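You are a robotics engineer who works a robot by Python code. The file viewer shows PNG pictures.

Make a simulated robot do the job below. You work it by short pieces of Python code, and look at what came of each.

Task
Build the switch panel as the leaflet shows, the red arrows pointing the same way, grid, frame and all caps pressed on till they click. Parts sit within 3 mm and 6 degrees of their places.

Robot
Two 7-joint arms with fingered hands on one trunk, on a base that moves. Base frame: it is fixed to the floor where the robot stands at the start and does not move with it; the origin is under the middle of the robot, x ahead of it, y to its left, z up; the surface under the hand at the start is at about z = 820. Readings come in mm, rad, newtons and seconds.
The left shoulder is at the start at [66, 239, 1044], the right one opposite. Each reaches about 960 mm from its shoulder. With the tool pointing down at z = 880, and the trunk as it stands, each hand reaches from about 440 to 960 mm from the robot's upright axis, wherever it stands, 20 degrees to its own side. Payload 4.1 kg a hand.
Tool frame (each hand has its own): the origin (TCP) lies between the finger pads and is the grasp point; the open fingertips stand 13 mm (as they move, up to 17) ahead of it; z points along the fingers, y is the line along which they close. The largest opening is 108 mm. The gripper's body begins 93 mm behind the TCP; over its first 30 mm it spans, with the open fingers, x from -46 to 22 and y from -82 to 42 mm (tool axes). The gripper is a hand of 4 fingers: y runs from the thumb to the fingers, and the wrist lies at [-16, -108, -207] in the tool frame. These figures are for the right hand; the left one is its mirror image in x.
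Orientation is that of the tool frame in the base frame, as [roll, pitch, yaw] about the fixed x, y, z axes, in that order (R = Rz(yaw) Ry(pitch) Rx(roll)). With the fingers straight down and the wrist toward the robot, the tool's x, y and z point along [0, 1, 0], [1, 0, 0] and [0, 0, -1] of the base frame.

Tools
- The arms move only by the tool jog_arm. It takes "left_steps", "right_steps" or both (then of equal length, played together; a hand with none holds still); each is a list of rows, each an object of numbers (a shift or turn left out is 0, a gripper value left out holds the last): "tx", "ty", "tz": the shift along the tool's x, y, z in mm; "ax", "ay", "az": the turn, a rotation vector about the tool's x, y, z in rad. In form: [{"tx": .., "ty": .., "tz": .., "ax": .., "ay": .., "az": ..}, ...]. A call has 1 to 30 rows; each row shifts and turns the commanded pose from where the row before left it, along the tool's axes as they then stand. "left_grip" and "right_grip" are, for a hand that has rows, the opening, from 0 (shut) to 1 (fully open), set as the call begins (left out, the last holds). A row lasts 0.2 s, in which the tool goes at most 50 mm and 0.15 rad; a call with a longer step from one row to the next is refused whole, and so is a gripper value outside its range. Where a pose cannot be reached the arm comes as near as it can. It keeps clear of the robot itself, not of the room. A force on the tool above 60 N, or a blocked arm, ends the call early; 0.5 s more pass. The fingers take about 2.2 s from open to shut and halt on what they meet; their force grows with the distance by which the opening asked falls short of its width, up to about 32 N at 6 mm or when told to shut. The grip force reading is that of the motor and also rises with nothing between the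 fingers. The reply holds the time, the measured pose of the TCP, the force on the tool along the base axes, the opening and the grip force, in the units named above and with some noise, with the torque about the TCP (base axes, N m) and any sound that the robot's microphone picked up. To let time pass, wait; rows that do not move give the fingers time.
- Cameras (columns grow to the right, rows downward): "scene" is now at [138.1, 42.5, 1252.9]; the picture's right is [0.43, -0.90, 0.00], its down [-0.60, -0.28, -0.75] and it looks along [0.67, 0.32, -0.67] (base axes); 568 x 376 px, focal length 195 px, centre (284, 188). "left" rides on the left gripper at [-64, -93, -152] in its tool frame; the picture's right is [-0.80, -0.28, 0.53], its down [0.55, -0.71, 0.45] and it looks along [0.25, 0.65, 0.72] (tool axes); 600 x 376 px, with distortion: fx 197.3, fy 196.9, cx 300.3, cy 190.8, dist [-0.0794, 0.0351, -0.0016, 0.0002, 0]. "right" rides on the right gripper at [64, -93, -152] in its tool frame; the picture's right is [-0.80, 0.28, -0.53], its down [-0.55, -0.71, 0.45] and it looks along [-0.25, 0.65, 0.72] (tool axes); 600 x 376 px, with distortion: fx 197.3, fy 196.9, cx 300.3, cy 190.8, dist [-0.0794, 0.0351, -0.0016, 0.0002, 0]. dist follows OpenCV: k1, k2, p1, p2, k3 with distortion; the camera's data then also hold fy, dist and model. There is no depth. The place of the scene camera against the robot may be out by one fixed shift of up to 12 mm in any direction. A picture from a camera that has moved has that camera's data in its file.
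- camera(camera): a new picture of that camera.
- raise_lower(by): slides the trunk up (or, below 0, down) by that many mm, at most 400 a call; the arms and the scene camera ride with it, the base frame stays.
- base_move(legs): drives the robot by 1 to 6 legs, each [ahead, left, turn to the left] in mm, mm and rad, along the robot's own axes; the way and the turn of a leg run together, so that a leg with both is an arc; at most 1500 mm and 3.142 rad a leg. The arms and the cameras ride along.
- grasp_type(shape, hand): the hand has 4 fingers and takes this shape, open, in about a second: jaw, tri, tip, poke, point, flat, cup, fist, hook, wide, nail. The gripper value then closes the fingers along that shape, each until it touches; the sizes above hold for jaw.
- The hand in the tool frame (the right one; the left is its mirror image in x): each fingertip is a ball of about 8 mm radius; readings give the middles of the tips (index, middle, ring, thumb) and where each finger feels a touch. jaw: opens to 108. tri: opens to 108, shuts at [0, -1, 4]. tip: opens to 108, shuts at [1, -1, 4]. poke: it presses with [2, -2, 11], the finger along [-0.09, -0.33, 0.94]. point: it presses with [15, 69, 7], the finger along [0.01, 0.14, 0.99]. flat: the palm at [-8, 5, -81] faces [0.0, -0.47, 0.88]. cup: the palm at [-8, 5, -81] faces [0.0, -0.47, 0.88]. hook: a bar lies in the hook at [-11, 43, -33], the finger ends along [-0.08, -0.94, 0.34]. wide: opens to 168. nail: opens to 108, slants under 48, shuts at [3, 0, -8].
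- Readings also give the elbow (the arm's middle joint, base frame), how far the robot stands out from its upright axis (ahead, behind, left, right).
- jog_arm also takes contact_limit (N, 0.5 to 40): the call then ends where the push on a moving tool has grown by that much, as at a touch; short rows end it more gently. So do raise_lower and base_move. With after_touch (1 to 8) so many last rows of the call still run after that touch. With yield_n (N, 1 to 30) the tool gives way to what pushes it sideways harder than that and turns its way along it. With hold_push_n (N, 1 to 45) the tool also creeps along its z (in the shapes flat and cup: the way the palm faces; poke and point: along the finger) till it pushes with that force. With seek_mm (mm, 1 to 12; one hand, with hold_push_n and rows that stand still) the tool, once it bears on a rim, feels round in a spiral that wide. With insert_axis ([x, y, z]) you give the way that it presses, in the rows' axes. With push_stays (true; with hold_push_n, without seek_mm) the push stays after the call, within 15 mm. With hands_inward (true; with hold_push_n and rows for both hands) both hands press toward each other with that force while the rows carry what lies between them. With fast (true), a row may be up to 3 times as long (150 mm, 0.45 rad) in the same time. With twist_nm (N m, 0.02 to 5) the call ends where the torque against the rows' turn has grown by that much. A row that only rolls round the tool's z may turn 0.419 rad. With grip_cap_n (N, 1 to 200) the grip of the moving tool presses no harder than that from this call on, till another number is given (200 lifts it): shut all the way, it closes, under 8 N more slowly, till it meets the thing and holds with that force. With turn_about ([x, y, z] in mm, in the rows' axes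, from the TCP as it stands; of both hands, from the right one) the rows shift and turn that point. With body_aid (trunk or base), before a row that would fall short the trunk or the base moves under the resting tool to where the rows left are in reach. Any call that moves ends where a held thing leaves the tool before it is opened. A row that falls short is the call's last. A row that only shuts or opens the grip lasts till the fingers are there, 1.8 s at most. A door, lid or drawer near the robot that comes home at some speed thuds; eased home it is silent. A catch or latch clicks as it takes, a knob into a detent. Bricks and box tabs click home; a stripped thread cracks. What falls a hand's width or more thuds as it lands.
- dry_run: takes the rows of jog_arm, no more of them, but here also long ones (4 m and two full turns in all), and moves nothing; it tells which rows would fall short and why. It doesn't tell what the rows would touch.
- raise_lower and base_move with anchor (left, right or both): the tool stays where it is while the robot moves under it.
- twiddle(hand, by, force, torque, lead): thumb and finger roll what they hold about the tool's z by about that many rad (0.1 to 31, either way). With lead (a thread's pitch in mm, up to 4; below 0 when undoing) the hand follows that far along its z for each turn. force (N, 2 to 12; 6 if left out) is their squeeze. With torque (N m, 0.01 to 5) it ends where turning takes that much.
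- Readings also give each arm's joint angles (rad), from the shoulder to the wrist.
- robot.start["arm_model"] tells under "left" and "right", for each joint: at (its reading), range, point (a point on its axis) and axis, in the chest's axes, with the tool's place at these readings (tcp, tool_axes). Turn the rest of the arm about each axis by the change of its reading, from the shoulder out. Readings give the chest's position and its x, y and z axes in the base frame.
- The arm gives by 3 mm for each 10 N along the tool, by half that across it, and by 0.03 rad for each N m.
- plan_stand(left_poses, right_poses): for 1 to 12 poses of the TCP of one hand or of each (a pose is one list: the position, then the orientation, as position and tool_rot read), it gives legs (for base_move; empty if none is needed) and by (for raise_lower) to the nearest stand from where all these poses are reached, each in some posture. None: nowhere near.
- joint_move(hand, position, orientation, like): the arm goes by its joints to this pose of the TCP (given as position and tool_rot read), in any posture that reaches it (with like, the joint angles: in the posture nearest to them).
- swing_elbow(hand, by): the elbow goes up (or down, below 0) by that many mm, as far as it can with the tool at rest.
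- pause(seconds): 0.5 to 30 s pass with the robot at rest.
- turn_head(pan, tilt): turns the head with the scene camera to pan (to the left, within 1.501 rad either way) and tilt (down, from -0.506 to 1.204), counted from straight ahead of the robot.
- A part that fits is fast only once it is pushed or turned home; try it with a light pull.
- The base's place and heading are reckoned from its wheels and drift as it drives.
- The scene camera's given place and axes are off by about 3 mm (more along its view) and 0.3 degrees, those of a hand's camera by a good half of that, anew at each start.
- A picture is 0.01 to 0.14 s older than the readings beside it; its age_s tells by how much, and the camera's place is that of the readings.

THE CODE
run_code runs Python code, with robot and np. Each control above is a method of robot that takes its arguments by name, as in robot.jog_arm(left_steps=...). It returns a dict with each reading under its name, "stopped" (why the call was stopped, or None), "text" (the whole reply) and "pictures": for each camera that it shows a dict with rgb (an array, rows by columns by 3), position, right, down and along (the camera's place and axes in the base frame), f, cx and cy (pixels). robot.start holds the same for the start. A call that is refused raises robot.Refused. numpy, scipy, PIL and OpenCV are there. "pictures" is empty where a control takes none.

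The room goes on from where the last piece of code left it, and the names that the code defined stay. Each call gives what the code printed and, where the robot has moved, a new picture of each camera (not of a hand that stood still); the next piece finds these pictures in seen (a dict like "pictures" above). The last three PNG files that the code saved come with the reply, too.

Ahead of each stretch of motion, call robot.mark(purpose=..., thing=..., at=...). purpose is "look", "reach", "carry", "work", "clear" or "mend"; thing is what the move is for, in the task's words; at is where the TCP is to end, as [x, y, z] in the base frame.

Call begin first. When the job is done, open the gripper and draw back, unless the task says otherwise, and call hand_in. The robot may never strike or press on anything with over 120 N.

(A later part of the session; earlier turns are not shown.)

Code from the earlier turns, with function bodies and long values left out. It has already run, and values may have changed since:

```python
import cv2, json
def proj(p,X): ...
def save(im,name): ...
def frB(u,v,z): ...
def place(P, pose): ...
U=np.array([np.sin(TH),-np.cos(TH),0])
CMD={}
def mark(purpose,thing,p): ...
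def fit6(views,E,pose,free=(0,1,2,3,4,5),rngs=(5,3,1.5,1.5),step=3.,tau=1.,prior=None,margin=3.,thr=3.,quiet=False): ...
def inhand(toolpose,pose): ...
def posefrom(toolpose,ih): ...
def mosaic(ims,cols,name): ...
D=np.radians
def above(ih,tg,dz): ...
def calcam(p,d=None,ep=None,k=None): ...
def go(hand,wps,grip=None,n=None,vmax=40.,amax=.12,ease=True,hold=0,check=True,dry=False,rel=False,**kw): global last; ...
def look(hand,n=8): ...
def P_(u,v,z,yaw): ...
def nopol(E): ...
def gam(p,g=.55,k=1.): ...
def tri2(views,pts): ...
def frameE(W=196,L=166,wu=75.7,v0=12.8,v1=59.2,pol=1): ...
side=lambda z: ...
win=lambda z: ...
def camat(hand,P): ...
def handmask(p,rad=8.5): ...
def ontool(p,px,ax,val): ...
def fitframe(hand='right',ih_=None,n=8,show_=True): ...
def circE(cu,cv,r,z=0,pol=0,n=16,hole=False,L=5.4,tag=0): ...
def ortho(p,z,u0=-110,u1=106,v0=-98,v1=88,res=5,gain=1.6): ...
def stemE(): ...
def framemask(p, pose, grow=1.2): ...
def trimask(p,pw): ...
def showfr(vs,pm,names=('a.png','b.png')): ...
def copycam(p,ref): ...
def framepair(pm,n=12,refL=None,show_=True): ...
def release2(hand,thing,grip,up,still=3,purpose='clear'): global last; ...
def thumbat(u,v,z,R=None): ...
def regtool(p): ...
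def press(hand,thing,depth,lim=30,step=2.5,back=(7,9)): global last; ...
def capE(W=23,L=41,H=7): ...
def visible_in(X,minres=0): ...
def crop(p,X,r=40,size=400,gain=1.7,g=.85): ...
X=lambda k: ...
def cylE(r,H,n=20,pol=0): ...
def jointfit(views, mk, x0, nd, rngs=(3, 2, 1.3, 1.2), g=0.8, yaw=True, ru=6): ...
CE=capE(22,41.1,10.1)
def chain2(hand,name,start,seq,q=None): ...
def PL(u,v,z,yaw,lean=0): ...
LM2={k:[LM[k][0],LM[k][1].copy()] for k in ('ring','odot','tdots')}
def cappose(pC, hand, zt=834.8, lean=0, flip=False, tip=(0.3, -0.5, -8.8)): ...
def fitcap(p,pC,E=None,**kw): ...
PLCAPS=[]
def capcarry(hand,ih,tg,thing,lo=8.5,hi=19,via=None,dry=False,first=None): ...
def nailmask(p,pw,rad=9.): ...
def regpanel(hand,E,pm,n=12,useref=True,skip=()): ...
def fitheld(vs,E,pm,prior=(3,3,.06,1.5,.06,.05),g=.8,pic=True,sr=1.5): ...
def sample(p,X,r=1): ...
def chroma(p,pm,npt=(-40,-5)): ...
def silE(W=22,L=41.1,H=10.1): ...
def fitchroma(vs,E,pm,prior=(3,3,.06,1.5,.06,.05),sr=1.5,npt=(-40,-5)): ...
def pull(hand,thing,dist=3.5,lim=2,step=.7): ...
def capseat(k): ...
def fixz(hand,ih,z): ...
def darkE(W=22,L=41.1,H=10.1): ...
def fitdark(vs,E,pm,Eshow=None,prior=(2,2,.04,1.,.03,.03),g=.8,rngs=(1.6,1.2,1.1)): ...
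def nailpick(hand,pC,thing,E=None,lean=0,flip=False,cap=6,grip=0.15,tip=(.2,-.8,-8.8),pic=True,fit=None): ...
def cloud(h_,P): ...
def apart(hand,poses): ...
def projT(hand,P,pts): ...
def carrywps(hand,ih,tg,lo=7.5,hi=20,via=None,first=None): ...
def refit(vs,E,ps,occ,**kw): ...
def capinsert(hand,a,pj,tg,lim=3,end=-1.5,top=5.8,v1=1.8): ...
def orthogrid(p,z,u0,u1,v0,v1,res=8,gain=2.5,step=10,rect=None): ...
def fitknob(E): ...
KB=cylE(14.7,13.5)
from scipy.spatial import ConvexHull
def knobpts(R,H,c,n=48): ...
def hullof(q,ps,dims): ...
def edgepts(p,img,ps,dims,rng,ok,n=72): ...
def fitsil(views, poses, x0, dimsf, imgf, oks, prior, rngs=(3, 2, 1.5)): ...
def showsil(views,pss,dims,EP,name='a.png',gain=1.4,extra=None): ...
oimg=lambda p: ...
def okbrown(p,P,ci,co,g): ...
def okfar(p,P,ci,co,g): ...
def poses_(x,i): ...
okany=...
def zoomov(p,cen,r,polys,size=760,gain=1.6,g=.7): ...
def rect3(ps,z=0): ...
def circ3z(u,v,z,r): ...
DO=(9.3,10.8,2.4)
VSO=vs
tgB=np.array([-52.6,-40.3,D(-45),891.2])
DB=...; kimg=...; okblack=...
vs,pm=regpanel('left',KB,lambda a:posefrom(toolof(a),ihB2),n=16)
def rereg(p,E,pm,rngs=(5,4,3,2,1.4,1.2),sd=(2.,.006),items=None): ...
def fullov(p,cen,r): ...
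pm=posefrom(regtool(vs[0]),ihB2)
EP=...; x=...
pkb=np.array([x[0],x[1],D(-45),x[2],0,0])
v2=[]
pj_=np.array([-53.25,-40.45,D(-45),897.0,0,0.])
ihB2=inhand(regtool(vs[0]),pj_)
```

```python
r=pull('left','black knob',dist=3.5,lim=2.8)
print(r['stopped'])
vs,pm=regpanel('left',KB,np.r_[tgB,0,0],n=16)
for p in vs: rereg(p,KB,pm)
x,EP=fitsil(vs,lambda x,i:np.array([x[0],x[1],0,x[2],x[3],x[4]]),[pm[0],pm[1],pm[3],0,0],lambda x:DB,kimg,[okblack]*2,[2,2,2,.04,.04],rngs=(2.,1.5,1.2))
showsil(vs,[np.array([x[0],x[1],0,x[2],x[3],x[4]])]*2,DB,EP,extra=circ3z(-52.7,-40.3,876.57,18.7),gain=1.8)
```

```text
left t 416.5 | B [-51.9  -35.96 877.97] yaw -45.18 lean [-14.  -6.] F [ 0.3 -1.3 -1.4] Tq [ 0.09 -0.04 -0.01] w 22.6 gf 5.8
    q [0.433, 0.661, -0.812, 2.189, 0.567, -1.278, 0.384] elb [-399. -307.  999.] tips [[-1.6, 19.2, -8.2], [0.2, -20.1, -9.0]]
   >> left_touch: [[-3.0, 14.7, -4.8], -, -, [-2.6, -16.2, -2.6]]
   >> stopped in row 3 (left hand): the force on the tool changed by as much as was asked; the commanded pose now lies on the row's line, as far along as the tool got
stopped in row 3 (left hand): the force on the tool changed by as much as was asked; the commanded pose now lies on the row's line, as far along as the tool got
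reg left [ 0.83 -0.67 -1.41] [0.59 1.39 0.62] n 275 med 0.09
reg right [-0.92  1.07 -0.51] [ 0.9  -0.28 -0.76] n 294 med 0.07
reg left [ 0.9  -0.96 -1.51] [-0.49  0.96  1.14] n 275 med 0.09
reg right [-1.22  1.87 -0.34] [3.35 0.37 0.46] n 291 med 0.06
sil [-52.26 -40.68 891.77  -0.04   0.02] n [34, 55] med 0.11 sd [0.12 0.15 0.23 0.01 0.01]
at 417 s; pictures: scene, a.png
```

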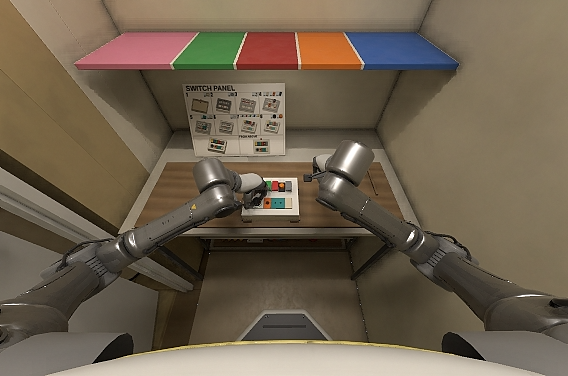

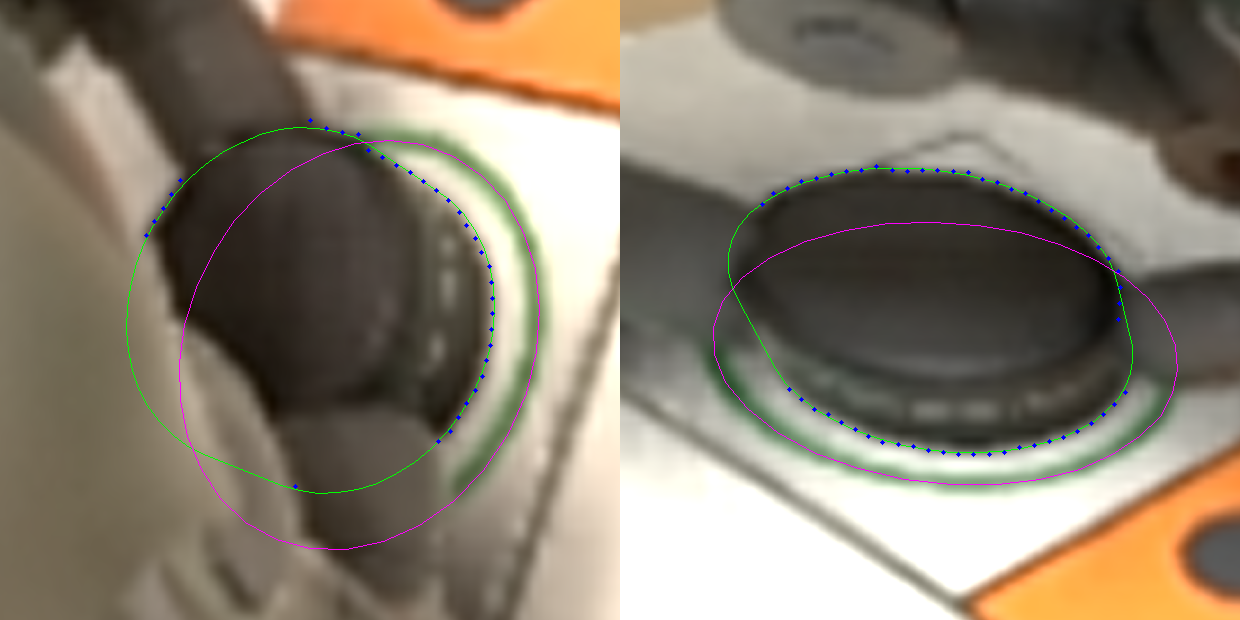

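```python
r=release2('left','black knob',0.38,27,still=2);print(r['stopped'])
if not r['stopped']:
    VS1,pm=regpanel('left',KB,np.r_[tgB,0,0],n=16)
    for p in VS1: rereg(p,KB,pm)
    x,EP=fitsil(VS1,lambda x,i:np.array([x[0],x[1],0,x[2],x[3],x[4]]),[pm[0],pm[1],pm[3],0,0],lambda x:DB,kimg,[okblack]*2,[2,2,2,.04,.04],rngs=(2.,1.5,1.2))
    showsil(VS1,[np.array([x[0],x[1],0,x[2],x[3],x[4]])]*2,DB,EP,extra=circ3z(-52.7,-40.3,876.57,18.7),gain=1.6)
    for WL in [P_(-160,-25,960,-30),P_(-150,-10,965,-25),P_(-160,-20,955,-20)]:
        print(projT('left',WL,[frB(35,31,892),frB(-52,-40,882),frB(96,78,876),frB(96,-88,876),frB(-100,-88,876),frB(-100,78,876)]).tolist())
        go('left',[WL],dry=True)
```

```text
left t 418.8 | B [-50.99 -36.65 906.65] yaw -45.06 lean [-17.  -7.] F [ 0.4 -0.   0. ] Tq [-0.01 -0.01  0.  ] w 41.2 gf 0.0
    q [0.471, 0.672, -0.791, 2.236, 0.606, -1.337, 0.414] elb [-398. -292. 1010.] tips [[0.0, 28.7, -7.3], [1.2, -29.3, -8.1]]
None
reg left [ 1.03 -0.28 -0.18] [1.35 2.66 0.46] n 264 med 0.09
reg right [-0.97  1.14 -0.59] [ 0.83 -0.24 -0.75] n 314 med 0.07
reg left [ 1.   -0.18 -0.15] [1.73 2.83 0.34] n 264 med 0.09
reg right [-1.14  1.77 -0.44] [2.75 0.   0.27] n 309 med 0.06
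sil [-52.94 -40.83 891.72  -0.03   0.04] n [58, 70] med 0.17 sd [0.11 0.11 0.2  0.01 0.01]
[[373.0, 117.0], [391.0, 181.0], [369.0, 95.0], [487.0, 96.0], [411.0, 234.0], [309.0, 185.0]]
left sim: err 0.0 limit margin 0.17 q [ 0.38  0.86 -0.55  2.35  0.69 -1.39  0.55] elbow [-461. -329. 1046.] hand[R,L,shelf,table,leaf] [544. 299. 186.  39. 214.] elb [953. 160. 511. 229. 581.] rows 4
[[391.0, 125.0], [405.0, 199.0], [388.0, 99.0], [524.0, 112.0], [422.0, 258.0], [318.0, 192.0]]
left sim: err 0.0 limit margin 0.20 q [ 0.42  0.81 -0.57  2.32  0.63 -1.46  0.63] elbow [-443. -312. 1037.] hand[R,L,shelf,table,leaf] [542. 314. 173.  40. 212.] elb [949. 156. 509. 226. 577.] rows 4
[[399.0, 114.0], [407.0, 189.0], [399.0, 87.0], [550.0, 102.0], [419.0, 250.0], [320.0, 179.0]]
left sim: err 0.0 limit margin 0.17 q [ 0.37  0.8  -0.57  2.34  0.55 -1.48  0.7 ] elbow [-443. -328. 1026.] hand[R,L,shelf,table,leaf] [538. 308. 189.  35. 212.] elb [947. 169. 512. 225. 577.] rows 5
at 419 s; pictures: scene, left, a.png
```

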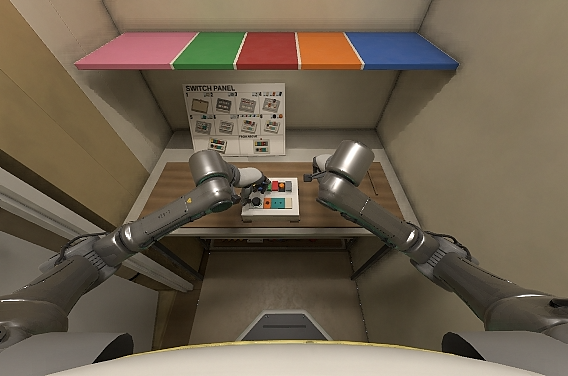

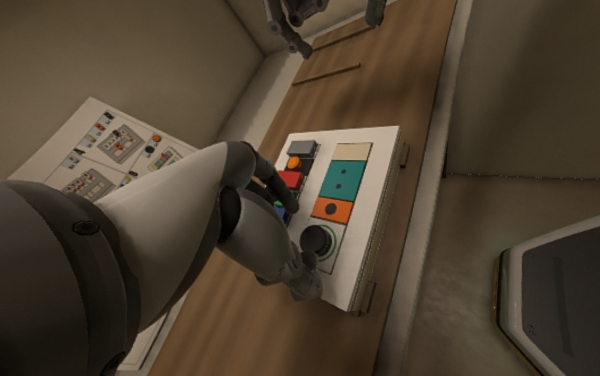

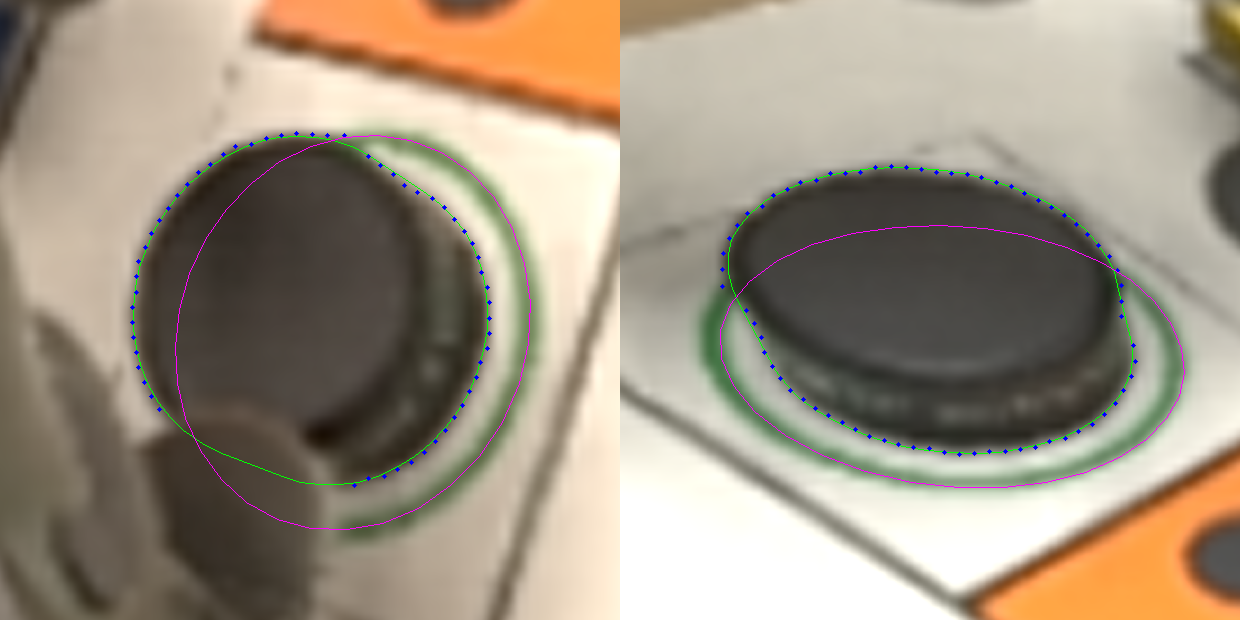

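```python
WL=P_(-175,-15,962,-22)
p0,R0_=CMD['left'];mark('clear','black knob',WL[0])
r=go('left',[(p0+[0,0,24]-14*U,R0_,22),WL],grip=0.6,hold=1);print(r['stopped'])
FL=look('left',16);FR=look('right',16)
PLCAPS.append((KB,np.array([-52.8,-40.5,0,891.5])))
for p in (FL,FR): rereg(p,None,None)
o1=ortho(gam(FL,.8),887.7,-125,125,-105,115,3,1.5);o2=ortho(gam(FR,.8),887.7,-125,125,-105,115,3,1.15)
save(np.hstack([o1,o2]),'a.png')
up_=lambda p,b,s,g:cv2.resize(np.clip(255*(p['rgbf'][b[1]:b[3],b[0]:b[2]]/255).clip(0)**.8*g,0,255).astype(np.uint8),None,fx=s,fy=s,interpolation=cv2.INTER_CUBIC)
save(up_(FR,(150,0,380,130),6,1.4),'b.png')
```

```text
left sim: err 0.0 limit margin 0.18 q [ 0.38  0.85 -0.54  2.33  0.62 -1.44  0.65] elbow [-457. -330. 1040.] hand[R,L,shelf,table,leaf] [524. 291. 180.  37. 216.] elb [944. 159. 500. 222. 572.] rows 7
left t 420.6 | B [-174.57  -13.61  962.33] yaw -22.18 lean [-2.  2.] F [ 0.1 -0.3  0.4] Tq [ 0.01  0.01 -0.01] w 64.1 gf 0.0
    q [0.379, 0.843, -0.541, 2.332, 0.614, -1.44, 0.651] elb [-459. -332. 1041.] tips [[-0.5, 40.1, 1.8], [4.8, -40.8, -1.0]]
    meas-cmd [0.43 1.39 0.33] [-1.  2.  3.]
None
reg left [ 1.29  0.22 -1.7 ] [ 0.12  0.67 -1.07] n 406 med 0.06
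reg right [-1.04  1.26 -0.48] [ 1.94  0.02 -0.32] n 375 med 0.06
at 421 s; pictures: scene, left, a.png, b.png
```

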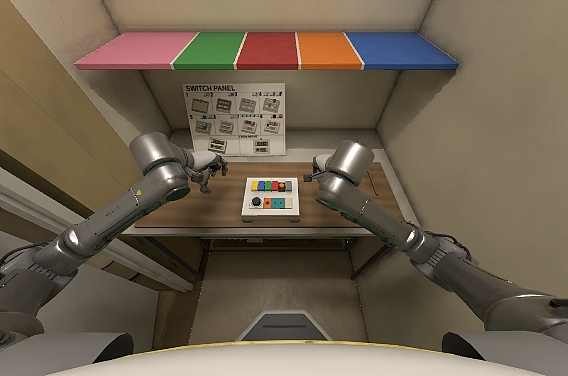

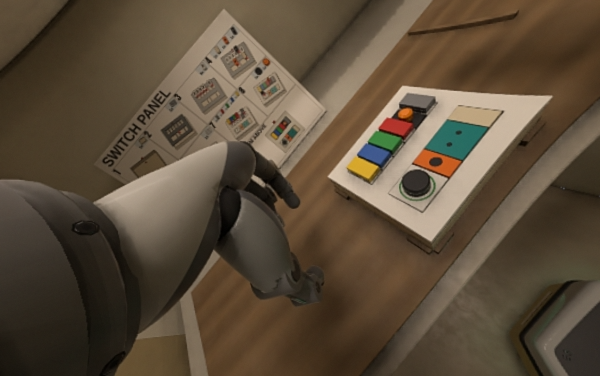

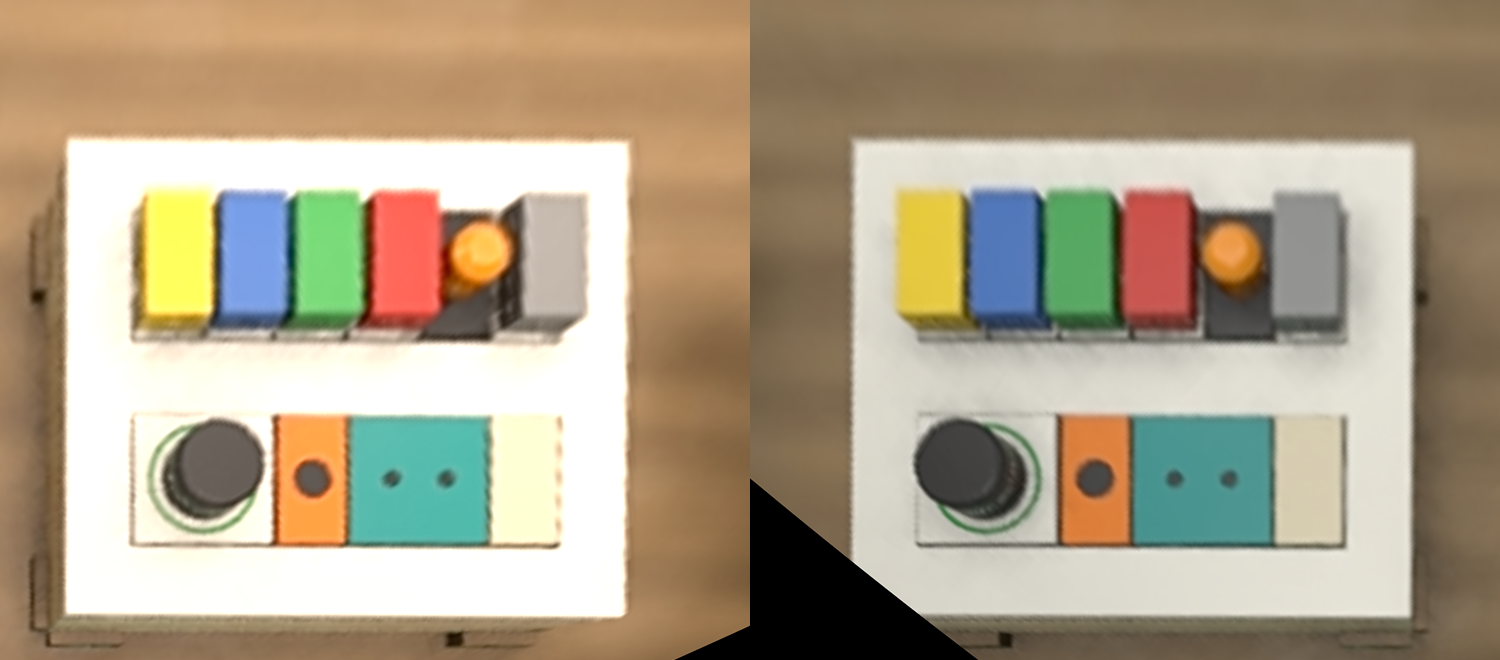

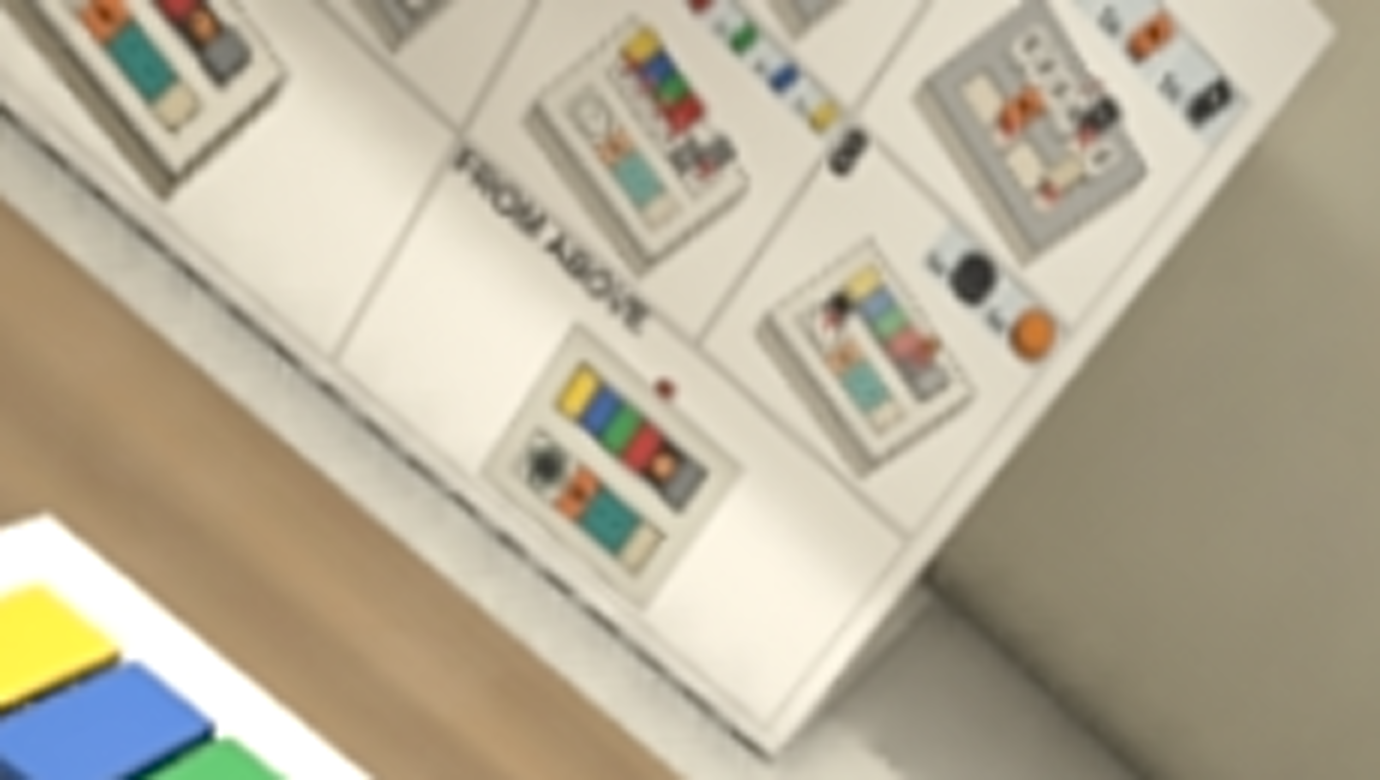

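```python
vv=[FL,FR]
for nm,i in (('yellow',2),('blue',1),('green',3),('red',0),('grey',4)):
    ps=PLCAPS[i][1];v2=[gam(p,.8) for p in vv]
    for p in v2: p['occ']=[c for j,c in enumerate(PLCAPS) if j!=i]
    print(nm,end=' ');fit6(v2,CE,np.r_[ps[:4],0,0],rngs=(1.4,1.1),step=1.2,margin=1.5,tau=0,prior=(2,2,.04,1.5,.03,.03),thr=3)
f_=lambda x,i:np.array([x[0],x[1],0,x[2],x[3],x[4]])
x,EP=fitsil(vv,f_,[-52.7,-40.3,891.3,0,0],lambda x:DB,kimg,[okblack]*2,[2,2,2,.04,.04],rngs=(1.5,1.2))
x,EP=fitsil(vv,f_,[35.3,31,888.2,0,0],lambda x:DO,oimg,[okany]*2,[2,2,2,.04,.04],rngs=(1.5,1.2))
mosaic([zoomov(p,frB(0,-5,880),125,[],size=900,gain=g,g=.8) for p,g in zip(vv,(1.35,1.1))],2,'a.png')
```

```text
yellow fit u -65.18 v 30.99 yaw -0.17 deg z 887.73 tilt 8.5 -3.0 mrad | n 242 med 0.09 sd [0.07 0.12 0.33 0.12 8.79 5.74]
blue fit u -40.32 v 31.02 yaw -0.15 deg z 888.02 tilt -11.4 -8.2 mrad | n 225 med 0.07 sd [0.07 0.12 0.33 0.12 9.35 5.61]
green fit u -15.30 v 30.89 yaw -0.03 deg z 888.11 tilt -3.8 -6.6 mrad | n 226 med 0.09 sd [ 0.07  0.12  0.36  0.13 10.26  5.92]
red fit u 10.43 v 30.89 yaw -0.63 deg z 888.05 tilt 1.9 -11.5 mrad | n 253 med 0.12 sd [ 0.07  0.13  0.34  0.13 10.28  6.01]
grey fit u 60.06 v 30.17 yaw -0.58 deg z 887.94 tilt -7.1 -1.6 mrad | n 259 med 0.13 sd [0.09 0.13 0.38 0.14 9.57 5.97]
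sil [-52.98 -40.78 891.69  -0.02   0.03] n [71, 72] med 0.18 sd [0.09 0.09 0.16 0.01 0.01]
sil [ 35.5   31.45 887.63  -0.01  -0.01] n [42, 62] med 0.27 sd [0.15 0.21 0.34 0.03 0.02]
at 421 s; pictures: a.png
```

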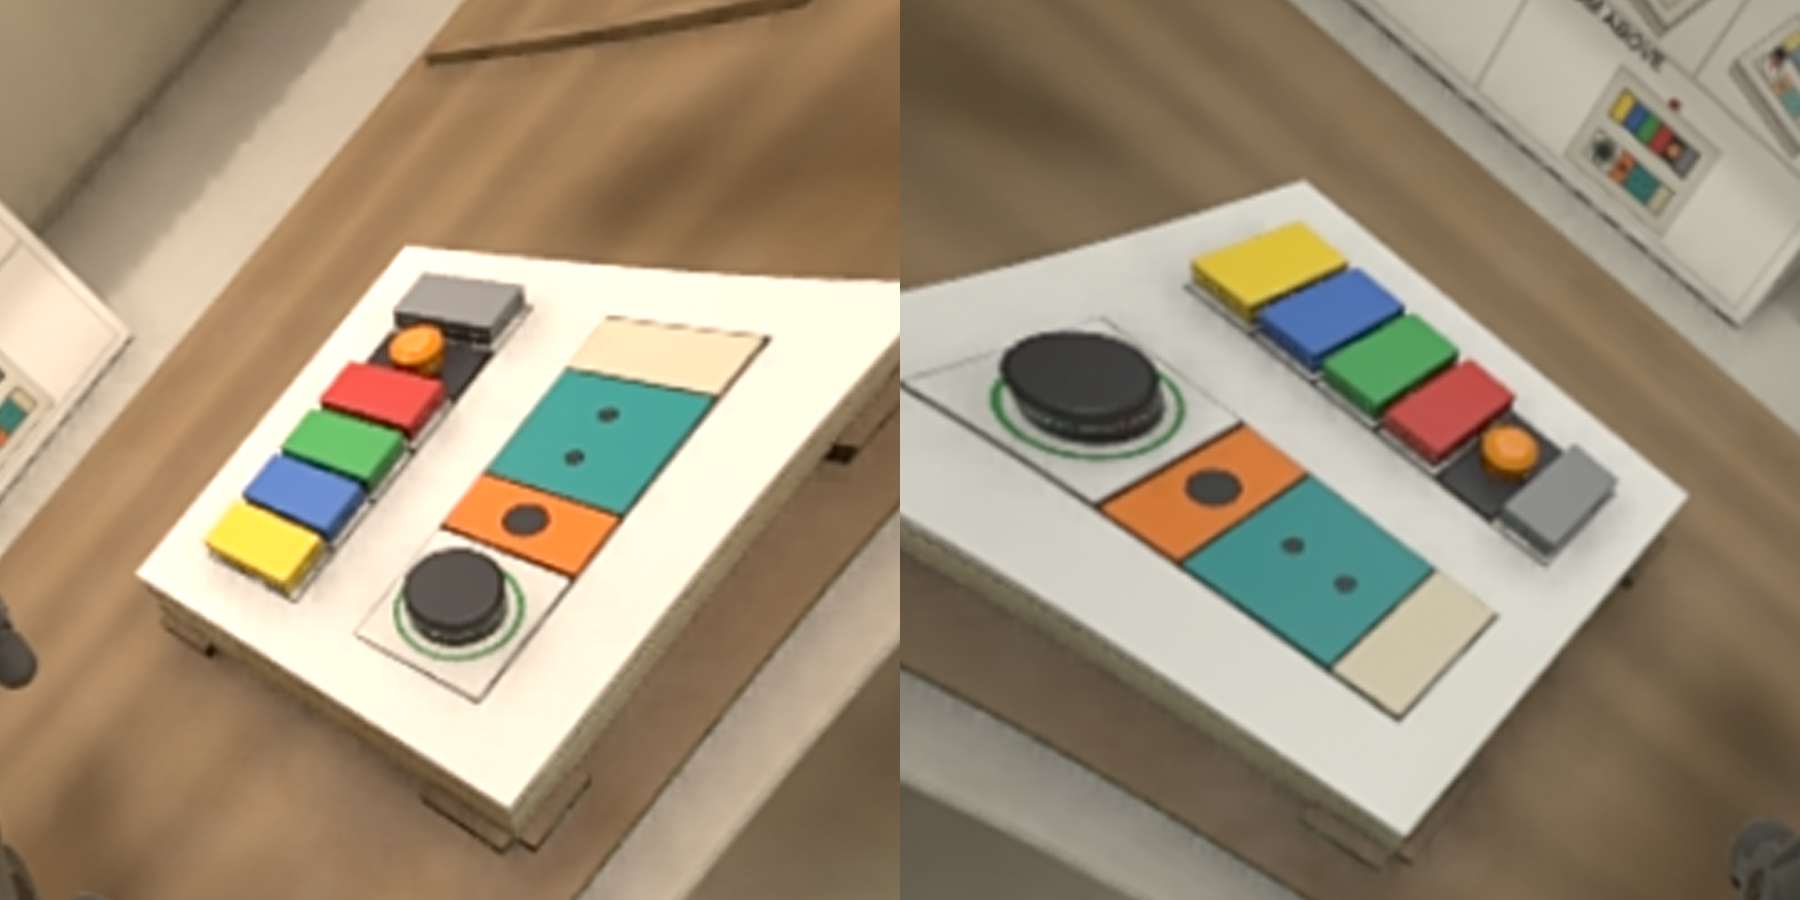

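Request:
hand_in()

```text
Handed in.
```

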